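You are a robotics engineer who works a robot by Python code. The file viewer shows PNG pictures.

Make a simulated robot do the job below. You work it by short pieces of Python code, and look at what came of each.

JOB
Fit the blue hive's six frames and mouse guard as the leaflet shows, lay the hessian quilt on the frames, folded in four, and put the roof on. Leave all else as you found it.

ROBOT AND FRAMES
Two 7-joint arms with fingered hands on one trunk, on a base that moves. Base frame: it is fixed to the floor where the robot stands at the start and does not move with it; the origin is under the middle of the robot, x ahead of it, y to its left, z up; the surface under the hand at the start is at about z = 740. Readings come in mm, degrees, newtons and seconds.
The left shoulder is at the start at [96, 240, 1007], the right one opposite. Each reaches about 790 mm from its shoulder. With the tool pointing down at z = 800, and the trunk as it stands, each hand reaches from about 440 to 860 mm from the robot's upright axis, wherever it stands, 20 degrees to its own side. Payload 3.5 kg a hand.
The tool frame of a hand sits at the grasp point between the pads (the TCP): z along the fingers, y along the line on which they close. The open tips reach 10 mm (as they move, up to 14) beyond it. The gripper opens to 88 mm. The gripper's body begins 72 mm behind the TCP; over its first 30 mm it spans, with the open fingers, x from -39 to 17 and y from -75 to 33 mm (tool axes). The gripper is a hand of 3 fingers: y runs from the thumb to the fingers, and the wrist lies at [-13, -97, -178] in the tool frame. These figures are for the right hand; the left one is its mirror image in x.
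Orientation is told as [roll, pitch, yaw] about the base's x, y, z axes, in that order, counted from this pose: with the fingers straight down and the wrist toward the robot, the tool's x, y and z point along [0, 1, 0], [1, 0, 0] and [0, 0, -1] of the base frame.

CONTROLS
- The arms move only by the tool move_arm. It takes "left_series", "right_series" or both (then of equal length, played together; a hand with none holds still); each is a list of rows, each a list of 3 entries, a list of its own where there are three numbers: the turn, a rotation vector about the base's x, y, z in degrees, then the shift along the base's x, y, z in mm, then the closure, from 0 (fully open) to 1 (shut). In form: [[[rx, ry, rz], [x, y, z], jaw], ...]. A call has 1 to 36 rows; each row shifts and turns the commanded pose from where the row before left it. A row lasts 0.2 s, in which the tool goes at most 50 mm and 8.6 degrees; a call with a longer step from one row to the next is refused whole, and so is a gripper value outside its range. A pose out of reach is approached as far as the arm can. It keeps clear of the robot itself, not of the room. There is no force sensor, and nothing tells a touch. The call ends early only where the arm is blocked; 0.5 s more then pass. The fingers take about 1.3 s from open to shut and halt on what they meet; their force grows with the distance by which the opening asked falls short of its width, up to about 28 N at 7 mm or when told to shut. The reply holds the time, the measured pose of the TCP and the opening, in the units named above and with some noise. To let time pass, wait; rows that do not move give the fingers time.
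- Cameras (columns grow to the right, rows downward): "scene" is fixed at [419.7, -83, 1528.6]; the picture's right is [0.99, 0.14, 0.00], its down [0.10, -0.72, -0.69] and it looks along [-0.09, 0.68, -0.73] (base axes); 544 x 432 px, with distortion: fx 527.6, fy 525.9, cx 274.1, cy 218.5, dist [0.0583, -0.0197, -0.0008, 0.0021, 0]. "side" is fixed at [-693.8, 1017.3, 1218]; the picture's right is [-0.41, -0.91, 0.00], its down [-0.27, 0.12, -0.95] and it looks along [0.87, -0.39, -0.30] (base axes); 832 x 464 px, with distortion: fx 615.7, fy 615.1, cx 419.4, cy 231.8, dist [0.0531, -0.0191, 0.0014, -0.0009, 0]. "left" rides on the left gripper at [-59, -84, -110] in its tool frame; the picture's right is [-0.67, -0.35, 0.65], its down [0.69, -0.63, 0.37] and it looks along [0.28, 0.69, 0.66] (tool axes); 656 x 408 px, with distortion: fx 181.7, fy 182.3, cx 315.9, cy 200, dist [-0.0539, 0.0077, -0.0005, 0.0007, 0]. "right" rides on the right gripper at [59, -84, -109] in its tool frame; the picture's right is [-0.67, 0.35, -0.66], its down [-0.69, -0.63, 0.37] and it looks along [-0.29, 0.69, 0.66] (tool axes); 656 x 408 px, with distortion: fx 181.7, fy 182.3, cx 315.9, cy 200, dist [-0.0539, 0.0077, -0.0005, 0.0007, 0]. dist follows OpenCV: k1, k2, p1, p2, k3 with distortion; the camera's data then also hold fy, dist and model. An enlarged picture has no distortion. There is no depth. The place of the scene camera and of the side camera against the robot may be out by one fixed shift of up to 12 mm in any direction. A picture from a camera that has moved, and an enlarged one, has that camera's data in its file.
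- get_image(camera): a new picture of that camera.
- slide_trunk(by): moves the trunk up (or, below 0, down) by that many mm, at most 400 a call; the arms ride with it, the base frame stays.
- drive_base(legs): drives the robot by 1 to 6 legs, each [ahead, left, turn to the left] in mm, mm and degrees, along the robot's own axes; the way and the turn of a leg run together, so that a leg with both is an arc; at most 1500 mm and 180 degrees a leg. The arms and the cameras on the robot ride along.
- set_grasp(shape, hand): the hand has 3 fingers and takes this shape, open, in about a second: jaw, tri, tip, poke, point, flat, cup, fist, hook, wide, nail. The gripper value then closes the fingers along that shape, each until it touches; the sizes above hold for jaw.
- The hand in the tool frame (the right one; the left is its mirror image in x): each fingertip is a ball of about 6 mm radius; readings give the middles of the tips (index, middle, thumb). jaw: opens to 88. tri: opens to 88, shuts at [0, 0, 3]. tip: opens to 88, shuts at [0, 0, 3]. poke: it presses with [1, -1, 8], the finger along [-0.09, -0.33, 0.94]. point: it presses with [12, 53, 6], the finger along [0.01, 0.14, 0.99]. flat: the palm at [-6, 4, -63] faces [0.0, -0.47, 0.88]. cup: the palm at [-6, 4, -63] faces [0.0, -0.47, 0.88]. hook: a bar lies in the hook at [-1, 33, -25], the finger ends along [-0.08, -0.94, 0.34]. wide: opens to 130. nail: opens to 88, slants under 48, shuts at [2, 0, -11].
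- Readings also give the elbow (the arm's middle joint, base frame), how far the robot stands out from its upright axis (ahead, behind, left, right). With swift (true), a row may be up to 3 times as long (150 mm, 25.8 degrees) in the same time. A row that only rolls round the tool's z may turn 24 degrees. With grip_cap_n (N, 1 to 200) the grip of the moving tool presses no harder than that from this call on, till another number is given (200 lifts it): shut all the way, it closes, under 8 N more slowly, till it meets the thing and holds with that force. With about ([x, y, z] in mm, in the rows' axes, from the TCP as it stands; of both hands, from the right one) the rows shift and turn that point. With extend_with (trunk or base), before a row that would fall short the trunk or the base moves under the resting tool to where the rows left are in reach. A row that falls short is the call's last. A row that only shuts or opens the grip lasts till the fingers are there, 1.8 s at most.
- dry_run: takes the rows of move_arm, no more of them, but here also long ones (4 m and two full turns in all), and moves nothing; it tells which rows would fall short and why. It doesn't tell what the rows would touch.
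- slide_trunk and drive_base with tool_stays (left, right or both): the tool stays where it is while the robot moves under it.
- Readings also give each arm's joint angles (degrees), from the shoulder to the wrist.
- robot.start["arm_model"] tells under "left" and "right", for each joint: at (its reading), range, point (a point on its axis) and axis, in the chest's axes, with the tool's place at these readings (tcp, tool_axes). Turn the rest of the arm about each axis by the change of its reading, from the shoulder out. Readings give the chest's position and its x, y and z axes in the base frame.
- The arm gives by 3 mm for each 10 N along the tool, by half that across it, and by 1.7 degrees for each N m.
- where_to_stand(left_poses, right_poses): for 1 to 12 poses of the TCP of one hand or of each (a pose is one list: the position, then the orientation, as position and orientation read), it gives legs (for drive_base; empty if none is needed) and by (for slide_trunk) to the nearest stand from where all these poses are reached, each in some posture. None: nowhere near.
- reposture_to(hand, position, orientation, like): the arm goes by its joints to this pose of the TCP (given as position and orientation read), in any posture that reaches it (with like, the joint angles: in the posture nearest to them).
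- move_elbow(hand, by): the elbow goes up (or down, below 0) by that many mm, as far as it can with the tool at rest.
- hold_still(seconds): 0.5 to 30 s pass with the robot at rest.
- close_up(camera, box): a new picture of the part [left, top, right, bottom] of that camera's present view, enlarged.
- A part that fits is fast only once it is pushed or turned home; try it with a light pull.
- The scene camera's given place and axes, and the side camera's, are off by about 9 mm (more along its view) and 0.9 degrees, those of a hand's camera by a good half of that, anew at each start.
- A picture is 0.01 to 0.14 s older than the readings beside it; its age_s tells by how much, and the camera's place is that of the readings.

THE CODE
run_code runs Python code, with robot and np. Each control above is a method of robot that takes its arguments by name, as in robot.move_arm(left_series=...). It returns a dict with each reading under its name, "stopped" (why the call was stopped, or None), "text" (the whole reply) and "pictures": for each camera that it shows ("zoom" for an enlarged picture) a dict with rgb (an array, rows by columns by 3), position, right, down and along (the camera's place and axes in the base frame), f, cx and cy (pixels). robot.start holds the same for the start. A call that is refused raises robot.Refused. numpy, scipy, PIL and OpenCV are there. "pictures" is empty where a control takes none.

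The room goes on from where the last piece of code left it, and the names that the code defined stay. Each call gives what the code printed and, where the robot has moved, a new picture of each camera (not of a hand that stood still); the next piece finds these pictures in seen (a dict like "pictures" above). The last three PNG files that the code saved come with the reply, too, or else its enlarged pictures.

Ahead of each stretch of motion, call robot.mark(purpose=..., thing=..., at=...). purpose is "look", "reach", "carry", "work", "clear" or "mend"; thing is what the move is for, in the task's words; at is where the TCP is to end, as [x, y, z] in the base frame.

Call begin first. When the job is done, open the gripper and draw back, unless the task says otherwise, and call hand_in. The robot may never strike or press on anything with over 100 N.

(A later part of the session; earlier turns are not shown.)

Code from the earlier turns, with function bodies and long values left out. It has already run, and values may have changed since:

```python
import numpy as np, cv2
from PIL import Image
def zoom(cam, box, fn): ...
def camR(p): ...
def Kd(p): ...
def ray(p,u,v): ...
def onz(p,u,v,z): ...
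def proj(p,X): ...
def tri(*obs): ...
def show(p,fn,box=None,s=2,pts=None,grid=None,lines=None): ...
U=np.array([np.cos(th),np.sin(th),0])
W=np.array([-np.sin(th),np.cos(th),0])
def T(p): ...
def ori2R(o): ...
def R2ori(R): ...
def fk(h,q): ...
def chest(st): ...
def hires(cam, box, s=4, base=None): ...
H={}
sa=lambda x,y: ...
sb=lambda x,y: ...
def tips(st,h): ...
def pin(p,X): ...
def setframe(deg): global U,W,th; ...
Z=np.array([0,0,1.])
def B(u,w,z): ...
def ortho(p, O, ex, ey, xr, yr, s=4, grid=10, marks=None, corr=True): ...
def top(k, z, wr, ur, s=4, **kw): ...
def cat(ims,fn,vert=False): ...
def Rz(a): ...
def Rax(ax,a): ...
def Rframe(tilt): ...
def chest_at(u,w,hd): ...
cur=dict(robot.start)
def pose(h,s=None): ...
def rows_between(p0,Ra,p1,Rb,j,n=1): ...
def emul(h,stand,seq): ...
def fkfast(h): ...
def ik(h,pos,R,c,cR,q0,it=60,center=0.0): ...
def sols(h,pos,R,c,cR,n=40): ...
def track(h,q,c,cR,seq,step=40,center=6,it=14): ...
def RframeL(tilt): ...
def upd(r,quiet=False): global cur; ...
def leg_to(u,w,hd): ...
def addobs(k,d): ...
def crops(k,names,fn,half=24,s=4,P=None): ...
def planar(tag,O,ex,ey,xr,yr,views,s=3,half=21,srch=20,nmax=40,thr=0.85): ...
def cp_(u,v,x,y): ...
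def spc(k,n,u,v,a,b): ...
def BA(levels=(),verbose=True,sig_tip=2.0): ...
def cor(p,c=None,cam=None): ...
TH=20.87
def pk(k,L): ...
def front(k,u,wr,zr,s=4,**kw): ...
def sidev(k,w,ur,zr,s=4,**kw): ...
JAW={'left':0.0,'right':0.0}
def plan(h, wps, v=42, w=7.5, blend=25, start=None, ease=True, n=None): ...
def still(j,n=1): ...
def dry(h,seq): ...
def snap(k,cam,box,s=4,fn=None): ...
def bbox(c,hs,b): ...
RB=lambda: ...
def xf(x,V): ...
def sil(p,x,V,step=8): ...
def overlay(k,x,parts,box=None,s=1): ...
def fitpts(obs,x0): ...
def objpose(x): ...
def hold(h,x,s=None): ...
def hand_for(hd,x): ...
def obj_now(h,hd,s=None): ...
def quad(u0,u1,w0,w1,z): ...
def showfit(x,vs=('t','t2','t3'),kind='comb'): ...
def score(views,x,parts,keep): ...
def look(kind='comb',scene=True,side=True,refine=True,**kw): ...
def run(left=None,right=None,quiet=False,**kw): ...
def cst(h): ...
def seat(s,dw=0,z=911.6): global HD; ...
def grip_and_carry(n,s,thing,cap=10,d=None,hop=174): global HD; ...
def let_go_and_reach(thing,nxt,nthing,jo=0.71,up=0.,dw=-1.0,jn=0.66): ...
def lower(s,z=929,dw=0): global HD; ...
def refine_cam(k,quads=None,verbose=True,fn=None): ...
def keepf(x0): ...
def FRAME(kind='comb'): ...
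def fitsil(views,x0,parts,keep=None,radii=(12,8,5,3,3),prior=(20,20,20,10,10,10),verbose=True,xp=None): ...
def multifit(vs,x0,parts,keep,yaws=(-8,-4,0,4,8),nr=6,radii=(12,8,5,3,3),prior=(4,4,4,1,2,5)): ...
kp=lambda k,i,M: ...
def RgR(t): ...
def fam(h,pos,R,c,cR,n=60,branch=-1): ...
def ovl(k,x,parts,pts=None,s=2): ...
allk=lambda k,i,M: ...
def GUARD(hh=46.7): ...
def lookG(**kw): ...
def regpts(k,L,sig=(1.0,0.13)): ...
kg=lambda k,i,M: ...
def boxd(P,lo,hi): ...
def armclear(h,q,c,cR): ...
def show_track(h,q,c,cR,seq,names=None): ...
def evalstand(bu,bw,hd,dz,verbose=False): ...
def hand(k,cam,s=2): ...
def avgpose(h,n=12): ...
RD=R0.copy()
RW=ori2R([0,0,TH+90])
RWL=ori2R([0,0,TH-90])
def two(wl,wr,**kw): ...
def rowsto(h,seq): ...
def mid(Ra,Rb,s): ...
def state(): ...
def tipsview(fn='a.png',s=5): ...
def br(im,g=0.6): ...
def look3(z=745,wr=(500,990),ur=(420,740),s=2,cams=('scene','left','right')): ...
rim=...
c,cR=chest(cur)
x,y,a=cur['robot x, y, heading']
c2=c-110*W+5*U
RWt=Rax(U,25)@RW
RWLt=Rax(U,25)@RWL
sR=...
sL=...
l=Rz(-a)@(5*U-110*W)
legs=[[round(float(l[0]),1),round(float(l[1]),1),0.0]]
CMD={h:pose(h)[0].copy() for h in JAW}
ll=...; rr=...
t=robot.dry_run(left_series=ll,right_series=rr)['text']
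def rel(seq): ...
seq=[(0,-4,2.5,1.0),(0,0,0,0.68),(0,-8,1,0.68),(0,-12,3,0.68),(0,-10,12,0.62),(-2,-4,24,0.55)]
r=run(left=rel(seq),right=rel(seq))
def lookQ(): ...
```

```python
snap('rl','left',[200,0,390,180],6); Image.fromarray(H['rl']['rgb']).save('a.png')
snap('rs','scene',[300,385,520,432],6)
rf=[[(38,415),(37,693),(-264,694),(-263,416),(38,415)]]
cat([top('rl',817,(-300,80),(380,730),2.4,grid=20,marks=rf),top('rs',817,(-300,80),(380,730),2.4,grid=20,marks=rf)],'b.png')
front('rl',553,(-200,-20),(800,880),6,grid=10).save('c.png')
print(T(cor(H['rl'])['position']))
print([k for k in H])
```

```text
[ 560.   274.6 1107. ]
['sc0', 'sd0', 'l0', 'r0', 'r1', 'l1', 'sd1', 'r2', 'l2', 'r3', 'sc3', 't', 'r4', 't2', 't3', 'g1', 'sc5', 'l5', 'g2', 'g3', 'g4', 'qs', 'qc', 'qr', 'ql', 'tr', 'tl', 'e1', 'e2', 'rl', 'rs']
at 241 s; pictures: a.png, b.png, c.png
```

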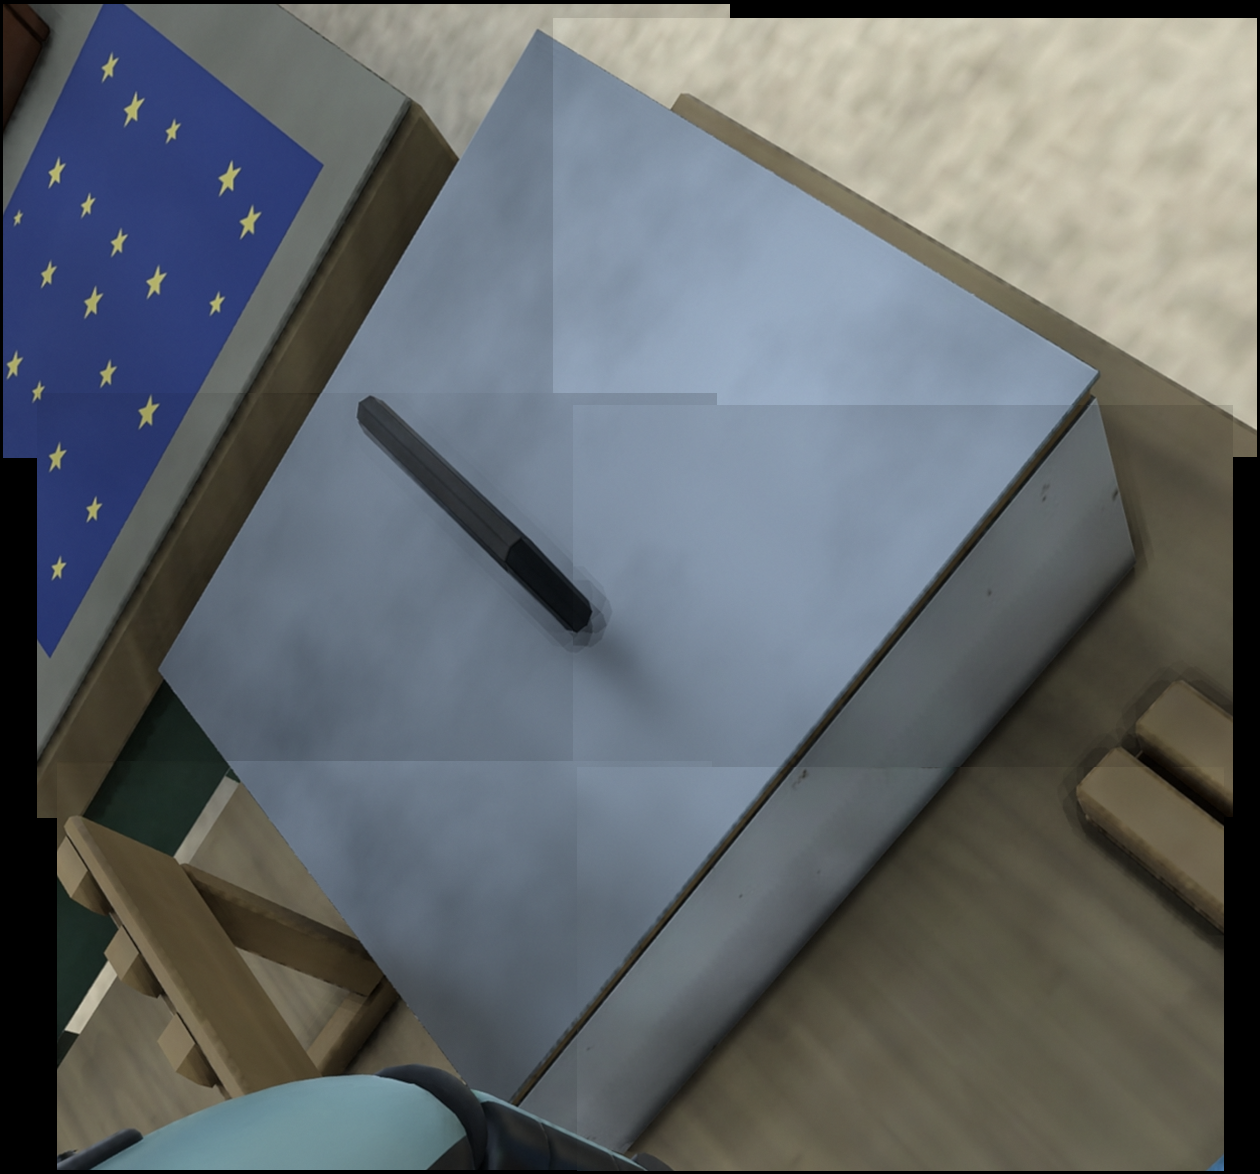

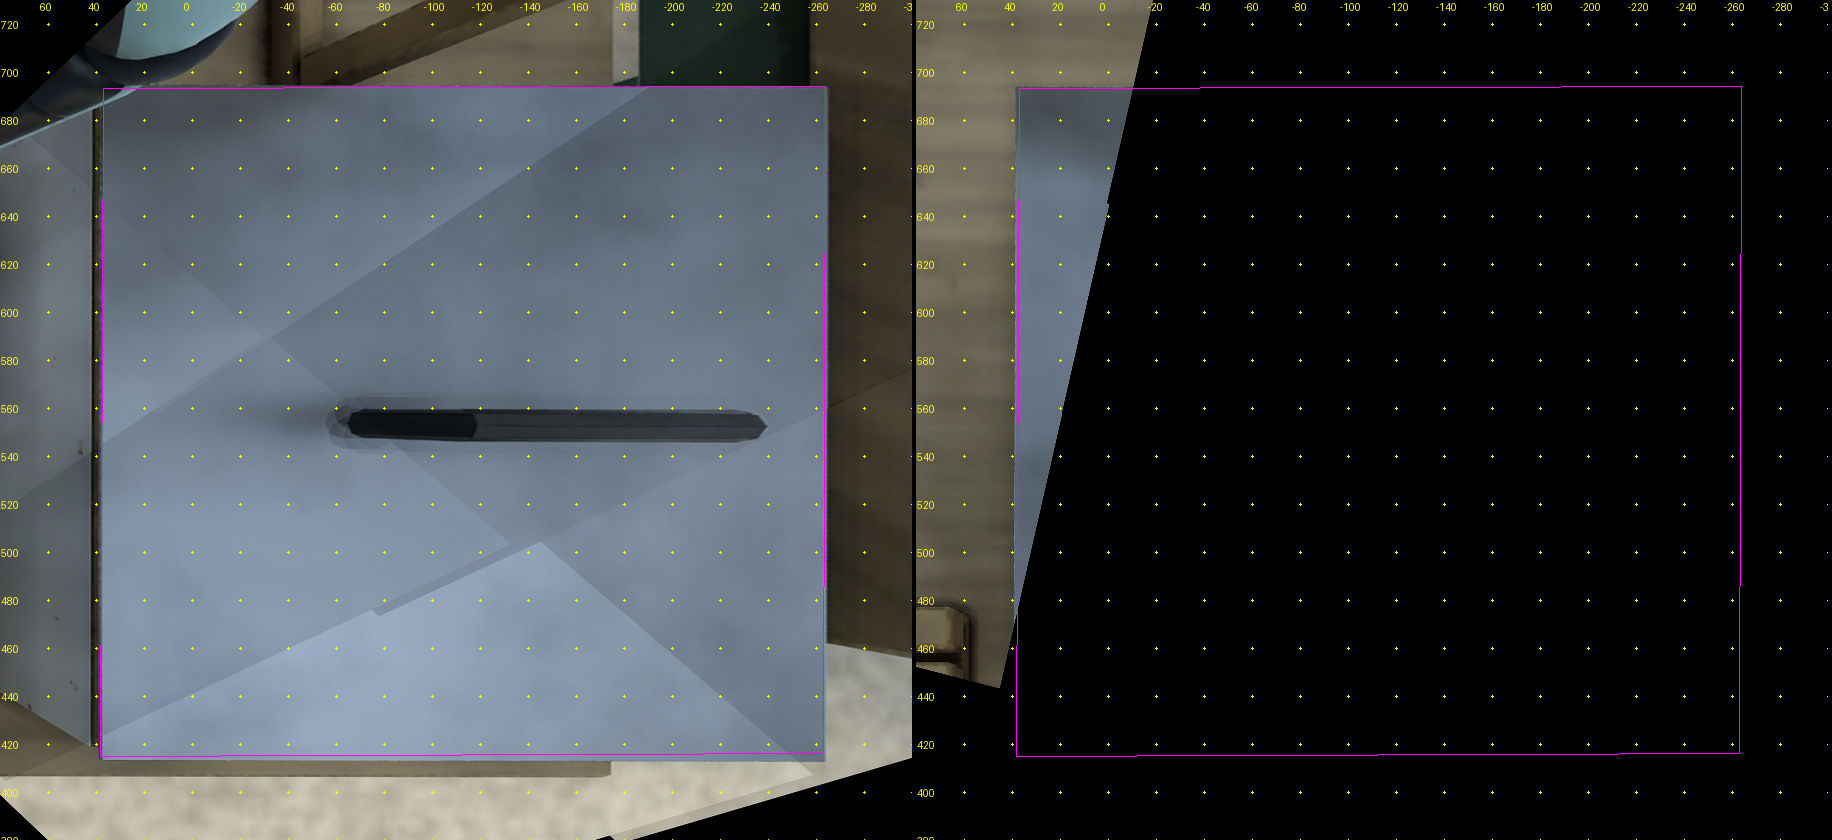

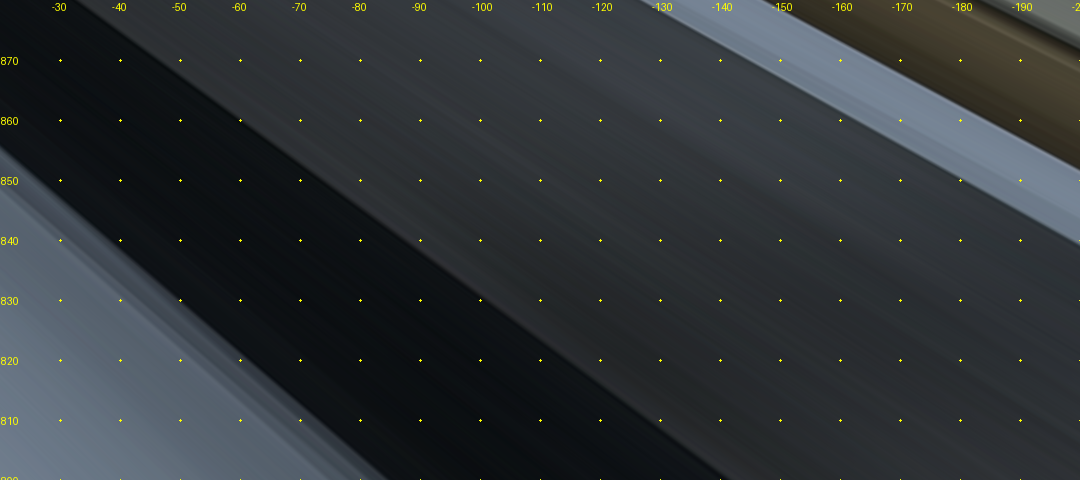

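```python
c,cR=chest(cur)
sR=[(B(490,90,1000),mid(RWt,RD,.55)),(B(550,-113,925),RD),(B(553,-113,850),RD),(B(545,-100,950),RD),(B(548,60,1065),RD),(B(551,370,1065),RD),(B(551,370,970),RD),(B(480,330,1060),RD)]
sL=[(B(570,420,1020),mid(RWLt,RWL,.6)),(B(530,660,1000),RWL),(B(520,720,900),RWL)]
show_track('right',cur['right_joint angles'],c,cR,sR); show_track('left',cur['left_joint angles'],c,cR,sL)
print(dry('right',sR)); print(dry('left',sL))
```

```text
r 0 [72, 71, -15, 101, 134, -95, 18] e0.0 mg29(J5) hive fa342 hd248 elb [184, -82, 988]
   r 1 [74, 71, -24, 74, 106, -94, 24] e0.0 mg58(J5) hive fa378 hd373 elb [194, -79, 988]
   r 2 [65, 68, -22, 76, 99, -84, 20] e0.0 mg65(J5) hive fa361 hd361 elb [184, -77, 950]
   r 3 [76, 72, -24, 77, 108, -97, 28] e0.0 mg56(J5) hive fa380 hd368 elb [193, -80, 1000]
   r 4 [104, 70, -42, 90, 119, -110, 61] e0.0 mg45(J5) hive fa355 hd303 elb [235, -52, 1082]
   r 5 [133, 38, -67, 91, 117, -107, 100] e0.0 mg37(J1) hive fa289 hd238 elb [334, 107, 1169]
   r 6 [124, 38, -72, 102, 105, -100, 106] e0.0 mg42(J4) hive fa224 hd143 elb [350, 91, 1123]
   r 7 [135, 52, -69, 111, 123, -105, 107] e0.0 mg32(J4) hive fa316 hd233 elb [290, 50, 1187]
   l 0 [107, 65, -51, 98, 143, -106, 26] e0.0 mg21(J5) hive fa259 hd196 elb [516, 735, 1088]
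   l 1 [160, 121, -118, 115, 162, -98, -13] e0.0 mg2(J5) hive fa366 hd248 elb [332, 925, 1078]
   l 2 [127, 130, -108, 119, 157, -85, -40] e0.0 mg6(J5) hive fa353 hd248 elb [274, 941, 1074]
right hand would fall short: row 6, 7 (row 6: the arm would meet the other arm; short by 87.0 mm and 0.0 degrees; another posture of the arm reaches the last pose; with extend_with the robot looks for a place from which the rows are in reach)
right fingertips at the last pose, as now bent (base frame): [[355.0, 495.0, 1057.0], [360.0, 481.0, 1057.0], [308.0, 471.0, 1057.0]]
every row is in reach
left fingertips at the last pose, as now bent (base frame): [[234.0, 832.0, 896.0], [247.0, 837.0, 896.0], [220.0, 882.0, 897.0]]
at 241 s; pictures: scene, side
```

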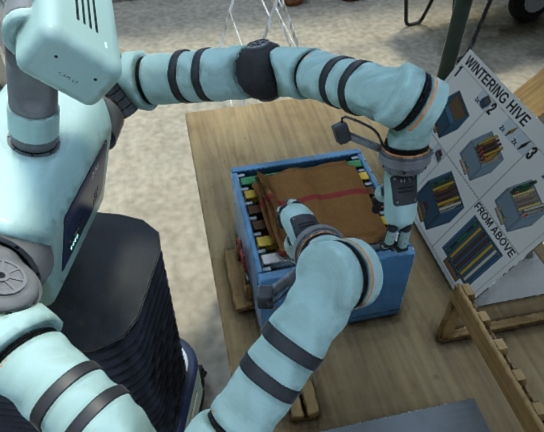

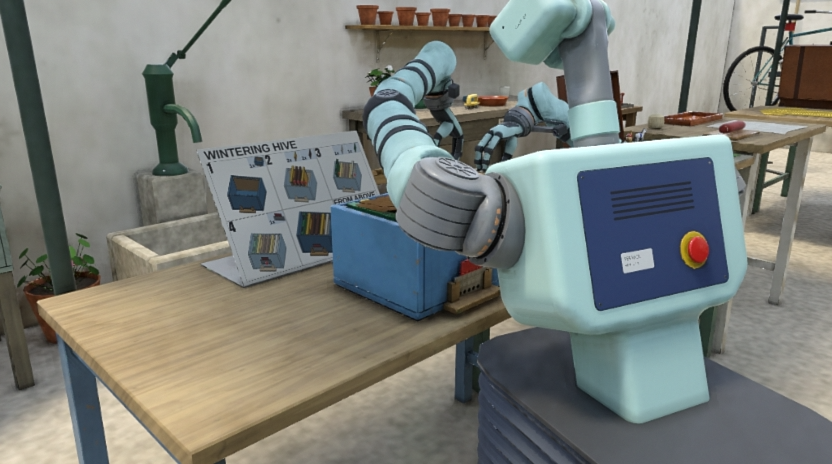

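```python
RLp=ori2R([0,0,TH-72])
sL=[(B(590,420,1010),mid(RWLt,RLp,.6)),(B(590,620,985),RLp),(B(590,680,890),RLp)]
lg=show_track('left',cur['left_joint angles'],c,cR,sL)
JO=0.42
robot.mark(purpose='reach',thing='roof',at=B(553.5,-113,850).tolist())
ll,rr=two([(sL[0][0],sL[0][1],0.4),(sL[1][0],RLp,0.2),(sL[2][0],RLp,0.0)],[(B(490,90,995),mid(RWt,RD,.55),JO),(B(550,-108,945),RD,JO),(B(553,-113,915),RD,JO,25)],blend=[60,40])
t=robot.dry_run(left_series=ll,right_series=rr)['text']; print(len(ll),t)
if 'every row' in t and min(l[3].min() for l in lg)>8:
    r=run(left=ll,right=rr); JAW['left']=0.0; JAW['right']=JO; state()
    snap('rr','right',[60,40,420,400],4); br(H['rr']['rgb'],0.8).save('a.png')
    cat([top('rr',817,(-300,80),(380,730),2.4,grid=20,marks=rf),front('rr',553.5,(-190,-40),(800,900),6,grid=10)],'b.png')
```

```text
l 0 [107, 66, -53, 98, 136, -103, 33] e0.0 mg28(J5) hive fa255 hd186 elb [515, 739, 1088]
   l 1 [72, 111, -36, 111, 151, -76, -6] e0.0 mg12(J5) hive fa327 hd211 elb [361, 905, 1112]
   l 2 [73, 119, -62, 115, 154, -58, -36] e0.0 mg10(J5) hive fa313 hd209 elb [327, 914, 1125]
15 every row is in reach
left fingertips at the last pose, as now bent (base frame): [[322.0, 821.0, 887.0], [333.0, 830.0, 887.0], [293.0, 865.0, 887.0]]
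right fingertips at the last pose, as now bent (base frame): [[579.0, 106.0, 912.0], [584.0, 93.0, 912.0], [532.0, 83.0, 912.0]]
stopped: None t 245.2 rows 15 chest [ 104.8  447.1 1013.9]
  left T [591.  678.9 888.6] ori [0.0, -0.1, -51.4] gap 84.9 q [68.6, 119.7, -57.8, 115.1, 154.4, -56.5, -36.3] elb [ 320.1  916.  1127.5] 
   tips [[-5.2, 49.7, 2.0], [9.6, 50.3, 4.4], [-0.1, -50.5, 1.7]]
  right T [ 553.  -111.4  915. ] ori [0.0, 0.3, 20.9] gap 49.7 q [78.0, 75.7, -36.6, 74.7, 109.6, -83.9, 21.3] elb [ 180.   -82.3 1011. ] 
   tips [[5.0, 31.1, 3.3], [-9.8, 30.6, 3.3], [0.7, -32.3, 2.8]]
left cam-tcp [590.9 678.2 888.6] cmd [590.3 679.7 889.6] tips [[601.2, 630.0, 886.7], [615.5, 633.9, 884.3], [575.6, 727.0, 886.8]]
right cam-tcp [ 553.3 -112.6  915. ] cmd [ 553.  -112.5  915. ] tips [[584.1, -106.4, 911.5], [583.6, -121.2, 911.5], [520.7, -110.7, 912.4]]
at 245 s; pictures: scene, right, left, side, a.png, b.png
```

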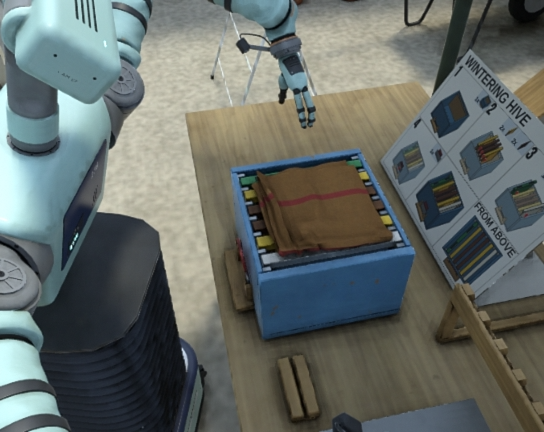

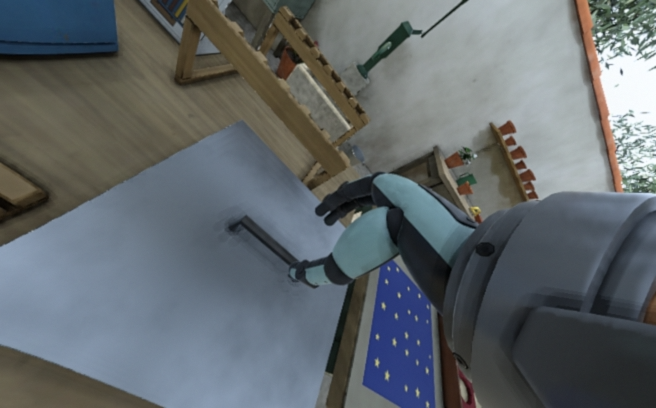

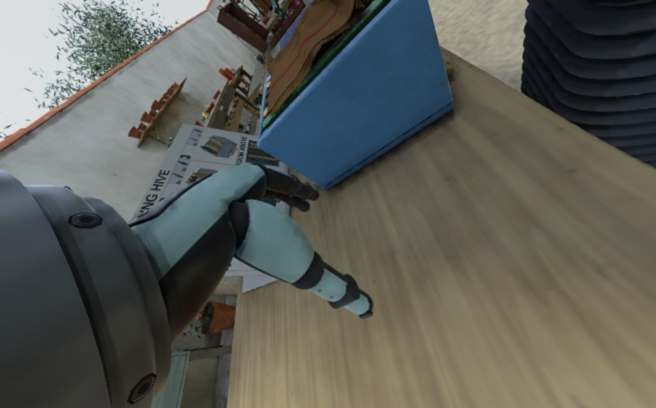

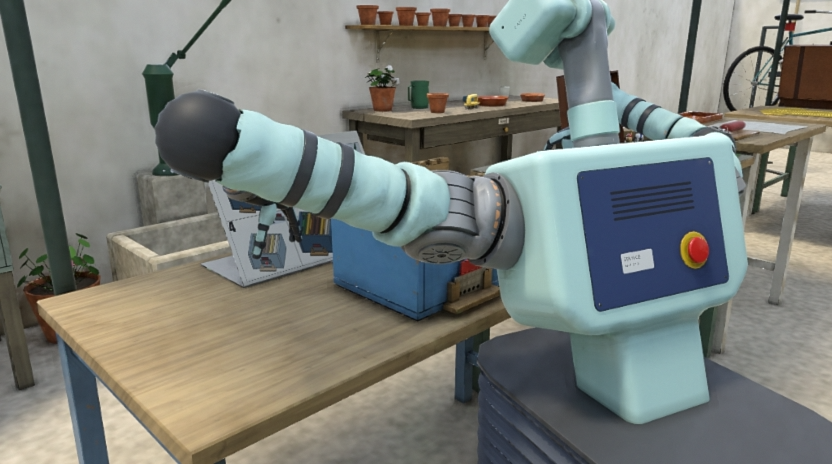

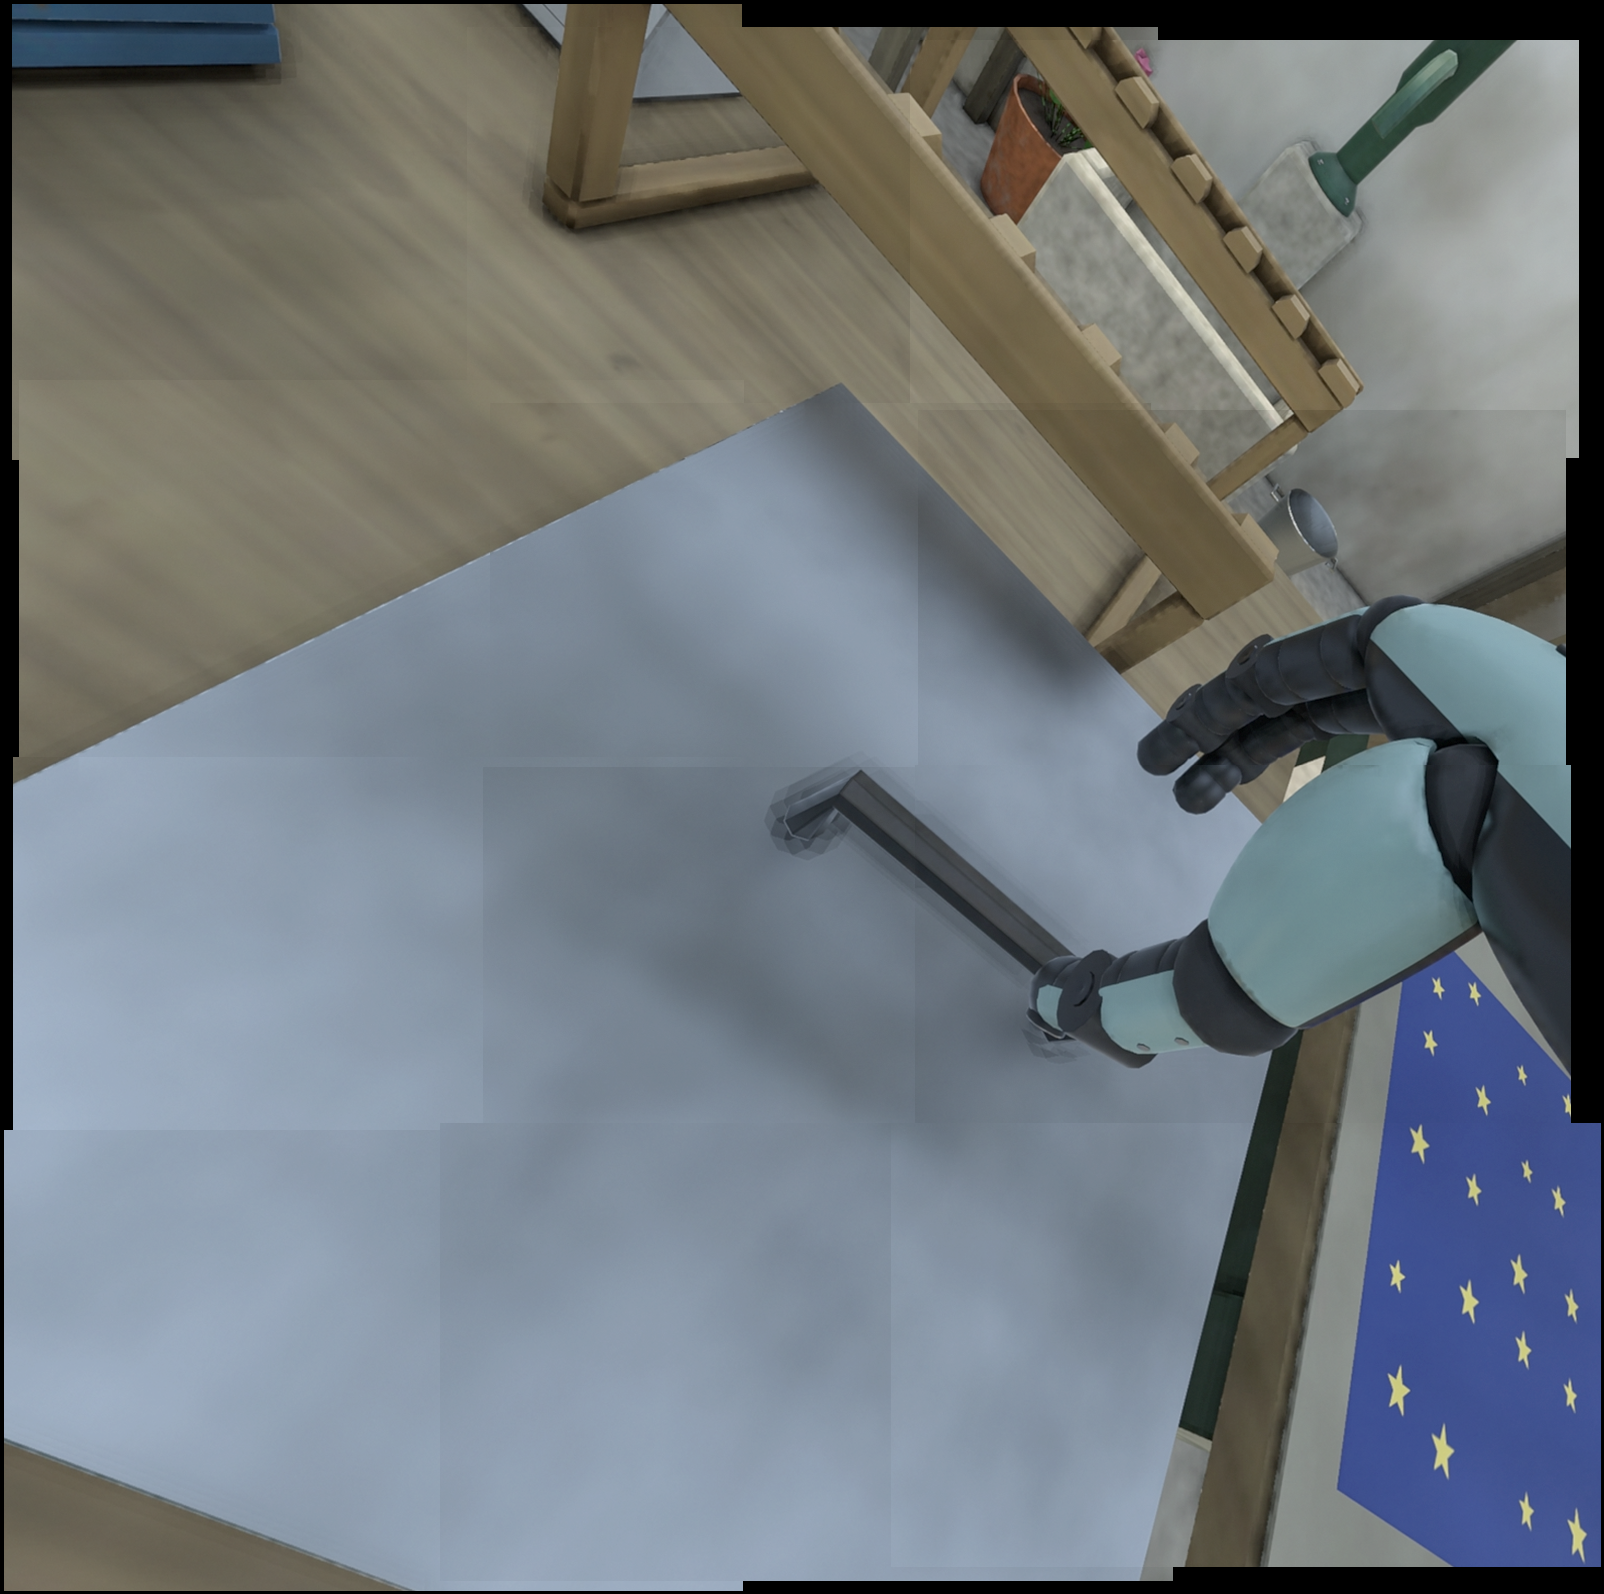

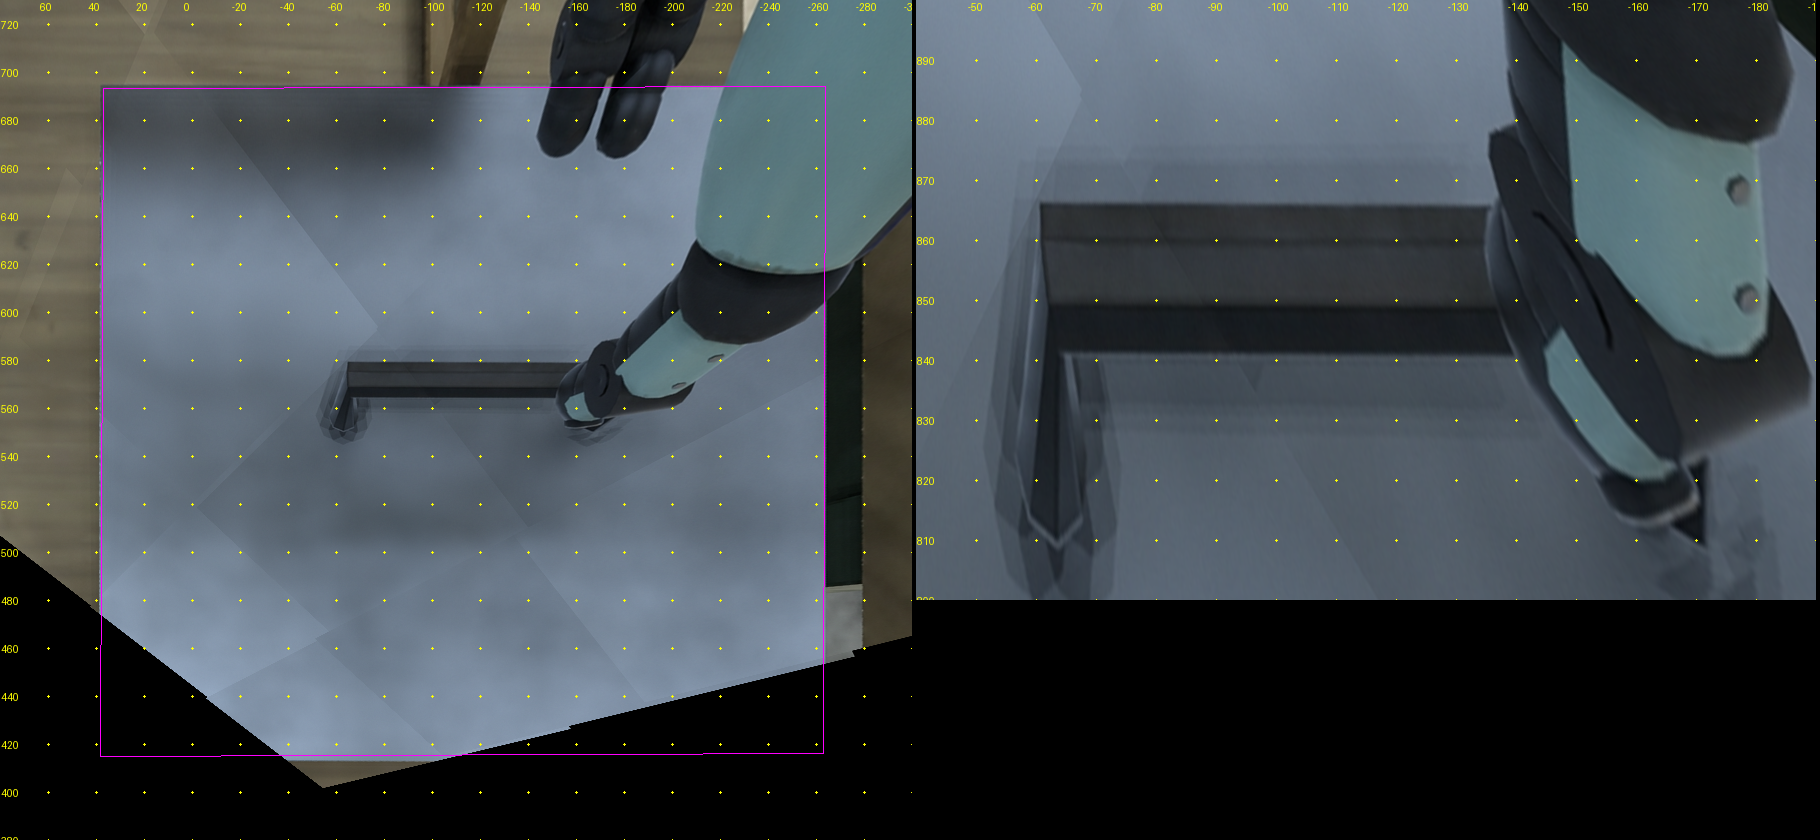

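```python
tR=B(553.6,-112,849)
robot.mark(purpose='reach',thing='roof',at=tR.tolist())
rr=plan('right',[(tR+18*Z,RD,0.55,24),(tR,RD,0.6,12)],start=cst('right'),blend=0)+still(1.0,4)
r=run(right=rr,grip_cap_n=18); JAW['right']=1.0
state()
snap('rr','right',[150,60,420,400],4); br(H['rr']['rgb'],0.8).save('a.png')
snap('qc','scene',[200,100,430,290],5); br(H['qc']['rgb'],0.8).save('b.png')
```

```text
stopped: None t 249.7 rows 9 chest [ 104.1  446.  1013.4]
  right T [ 554.7 -112.   847.4] ori [-0.1, 0.0, 20.8] gap 1.4 q [69.3, 74.3, -36.1, 77.2, 103.6, -73.9, 18.2] elb [174.  -84.8 984.3] 
   tips [[4.6, 3.2, 3.1], [-9.8, 2.1, 2.5], [0.4, -7.6, 1.3]]
left cam-tcp [591.4 677.  890.1] cmd [590.3 679.7 889.6] tips [[601.4, 629.4, 886.9], [615.7, 633.3, 884.5], [575.8, 726.3, 887.0]]
right cam-tcp [ 555.9 -112.7  847.4] cmd [ 553.9 -112.   848.5] tips [[557.9, -107.4, 844.3], [556.8, -121.8, 844.9], [547.1, -111.6, 846.1]]
at 250 s; pictures: scene, right, side, a.png, b.png
```

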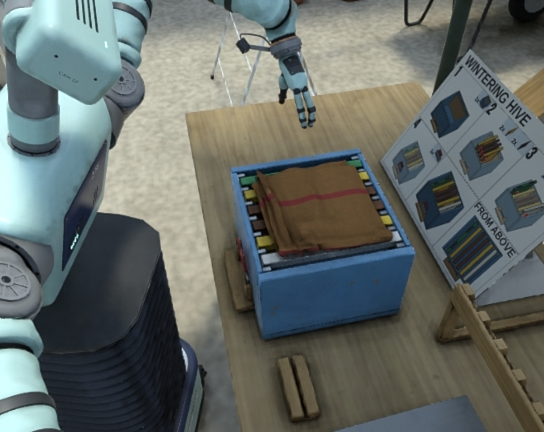

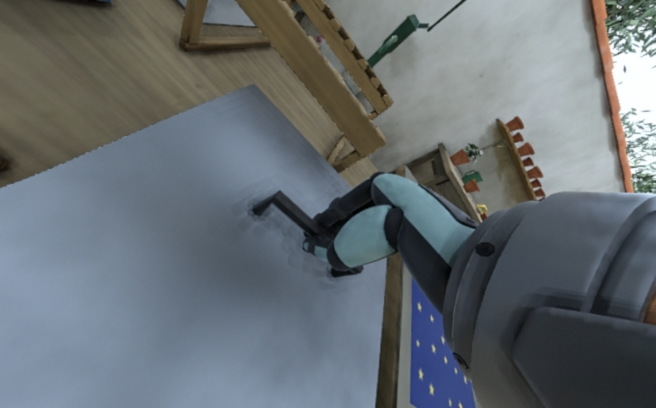

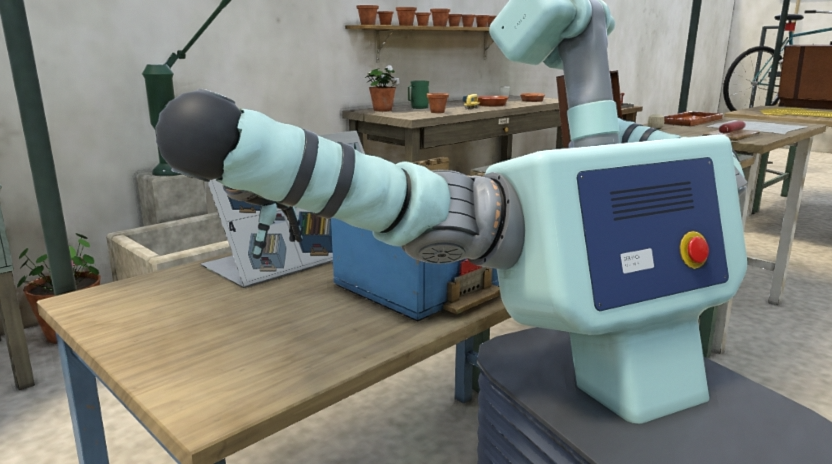

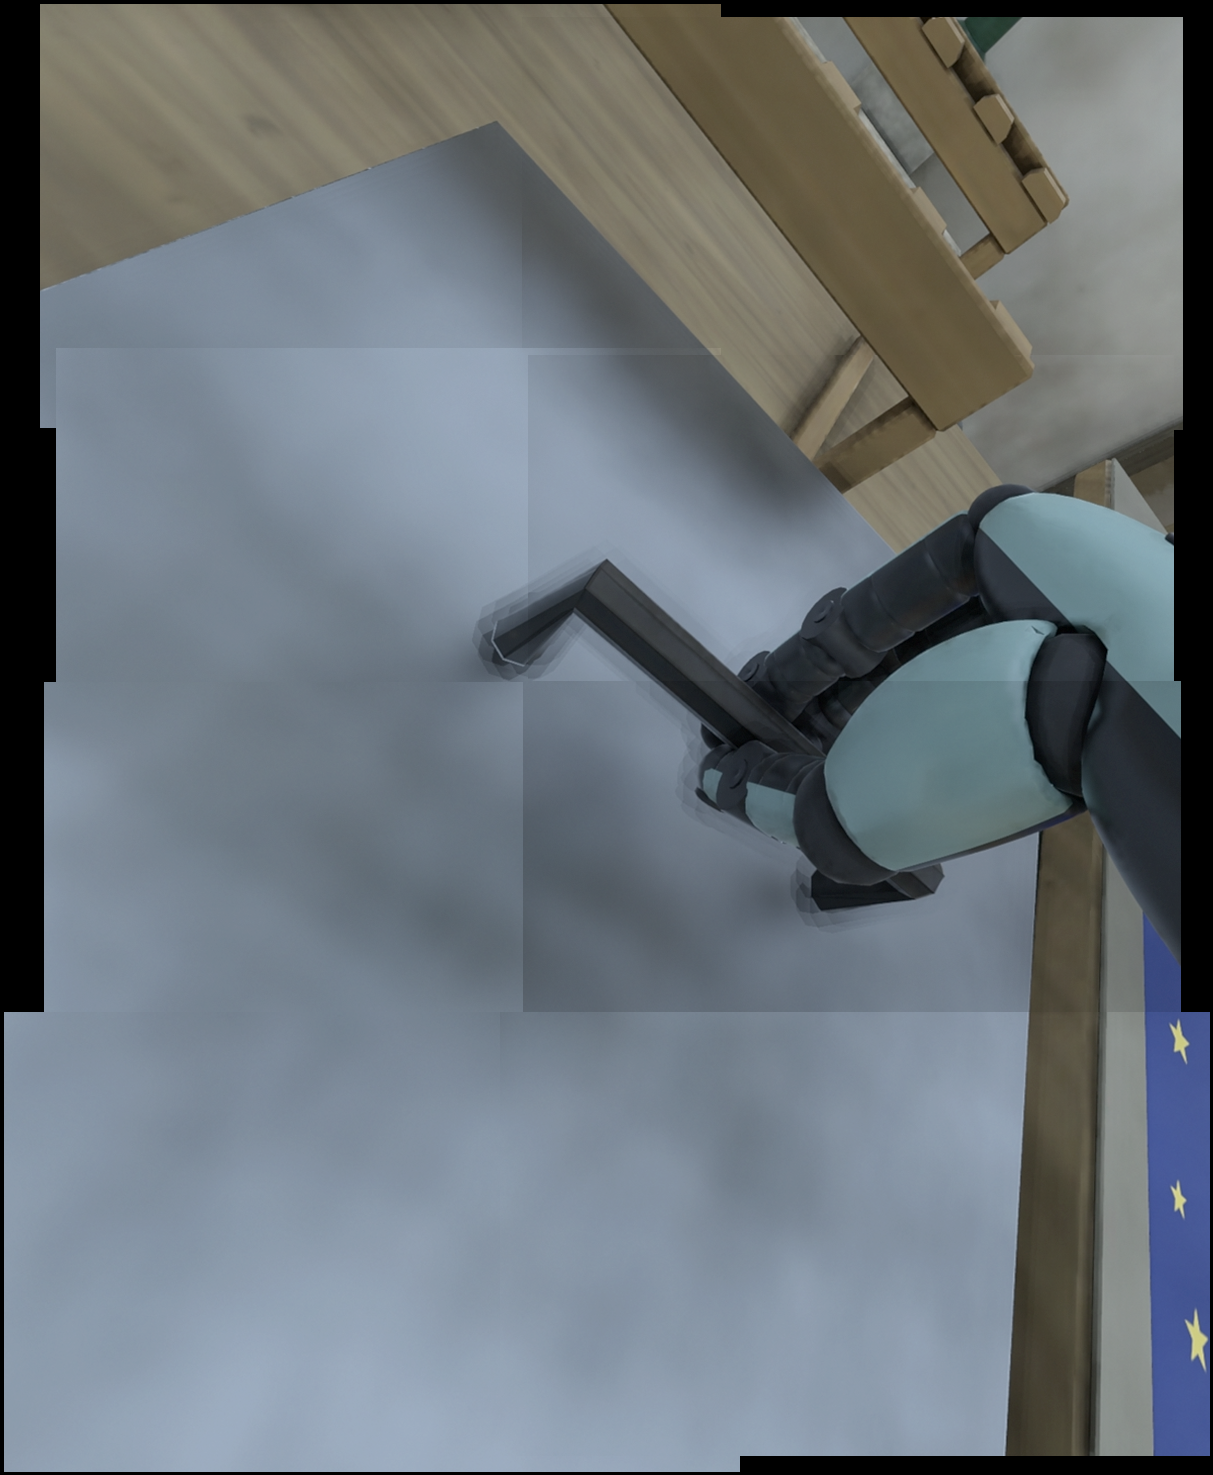

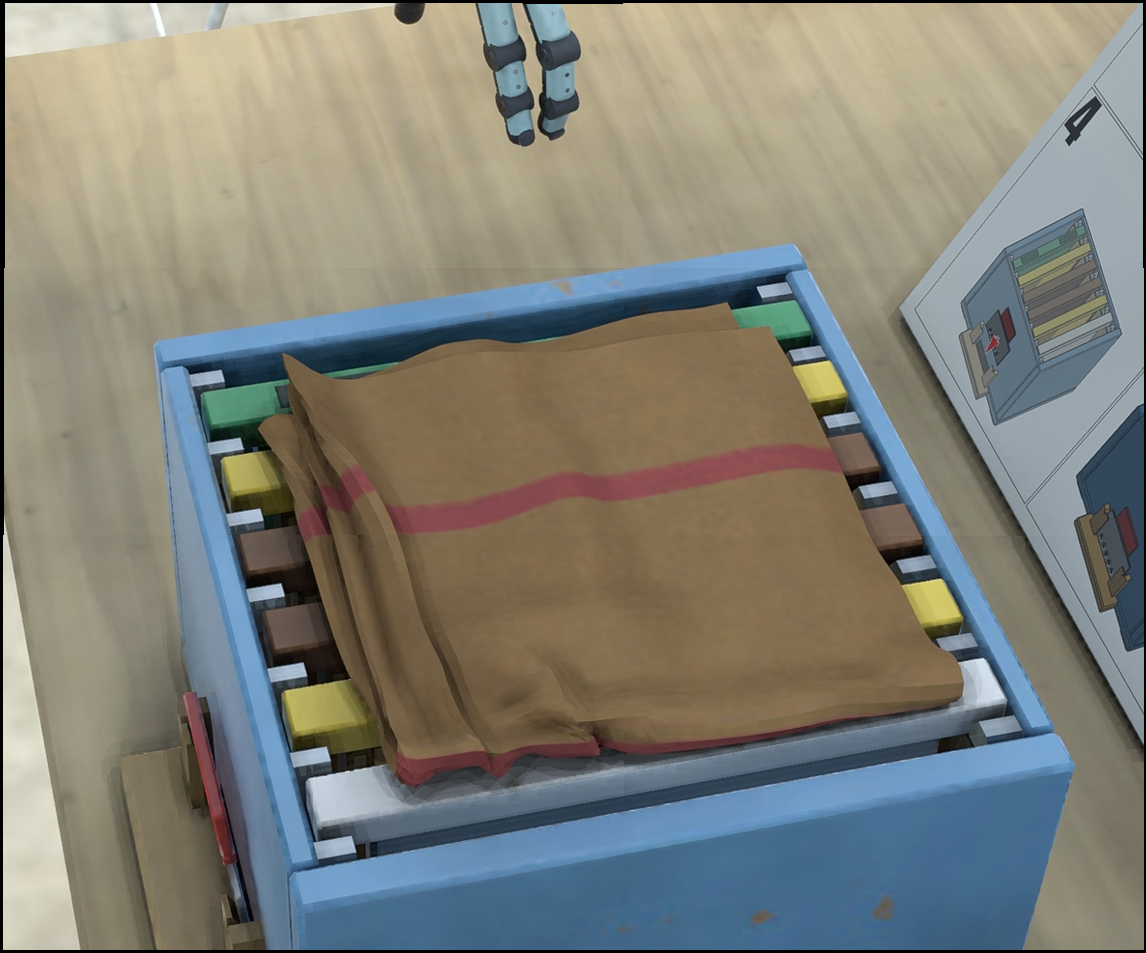

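```python
snap('e2','left',[250,0,400,140],6); br(H['e2']['rgb'],0.65).rotate(-40,expand=True,resample=Image.BICUBIC).save('a.png')
hand('rr','right',3); snap('rs','scene',[300,385,520,432],6)
cat([top('rr',817,(-300,80),(380,730),2.4,grid=20,marks=rf),top('rs',817,(-300,80),(380,730),2.4,grid=20,marks=rf)],'b.png')
```

```text
at 250 s; pictures: a.png, b.png
```

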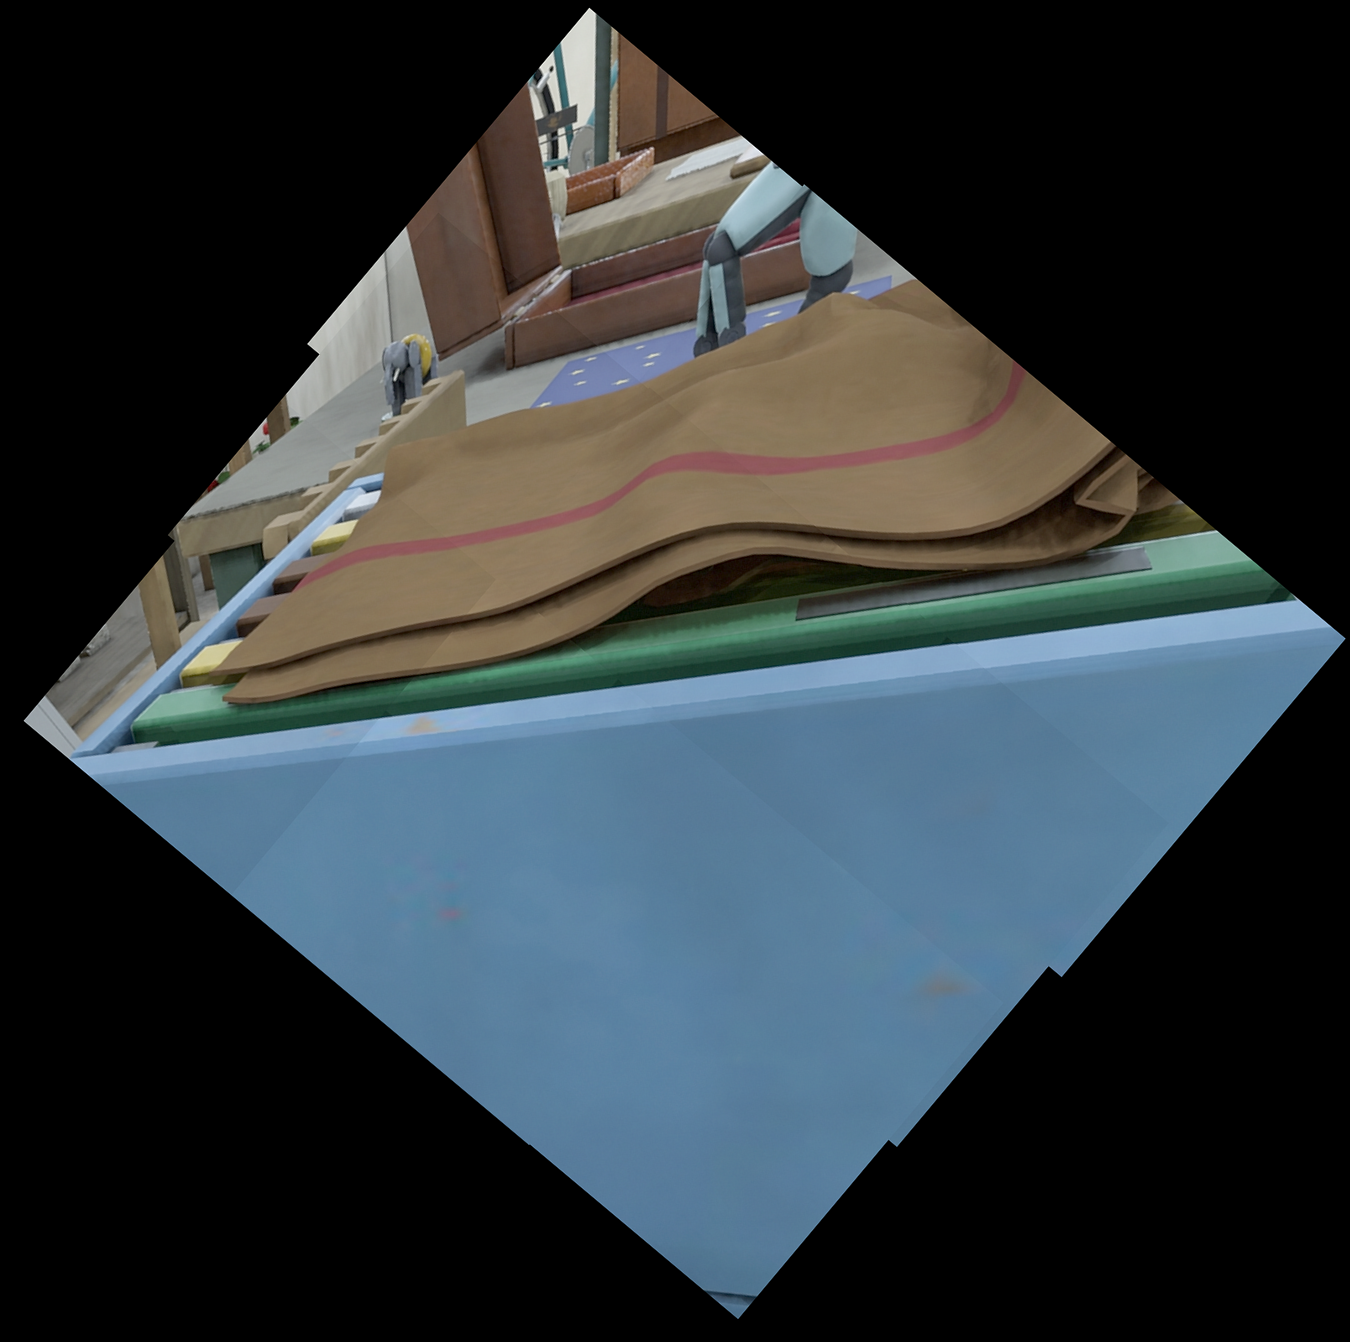

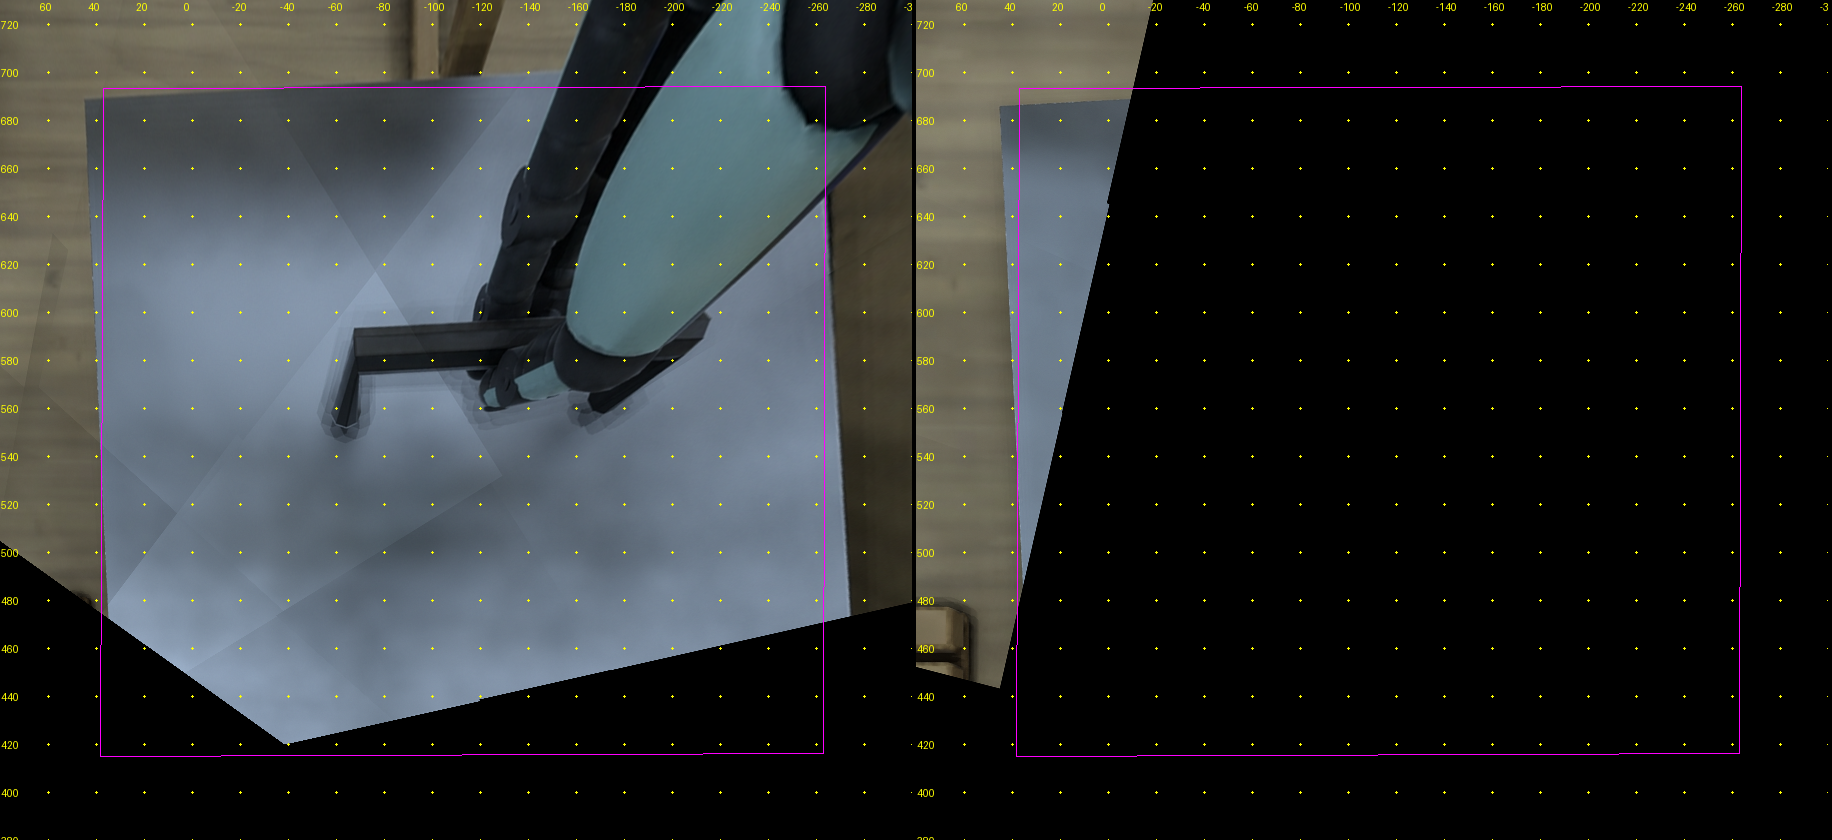

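```python
snap('e2','left',[270,0,370,110],6)
a=br(front('e2',550,(0,1),(0,1),1,grid=0)) if False else None
im=sidev('e2',455,(440,680),(895,950),7,grid=10)
im2=top('e2',914,(400,500),(440,680),7,grid=10)
br(im,0.45).save('a.png'); br(im2.rotate(-90,expand=True),0.45).save('b.png')
print(T(cor(H['e2'])['position']))
```

```text
[515.9 734.1 998.4]
at 250 s; pictures: a.png, b.png
```

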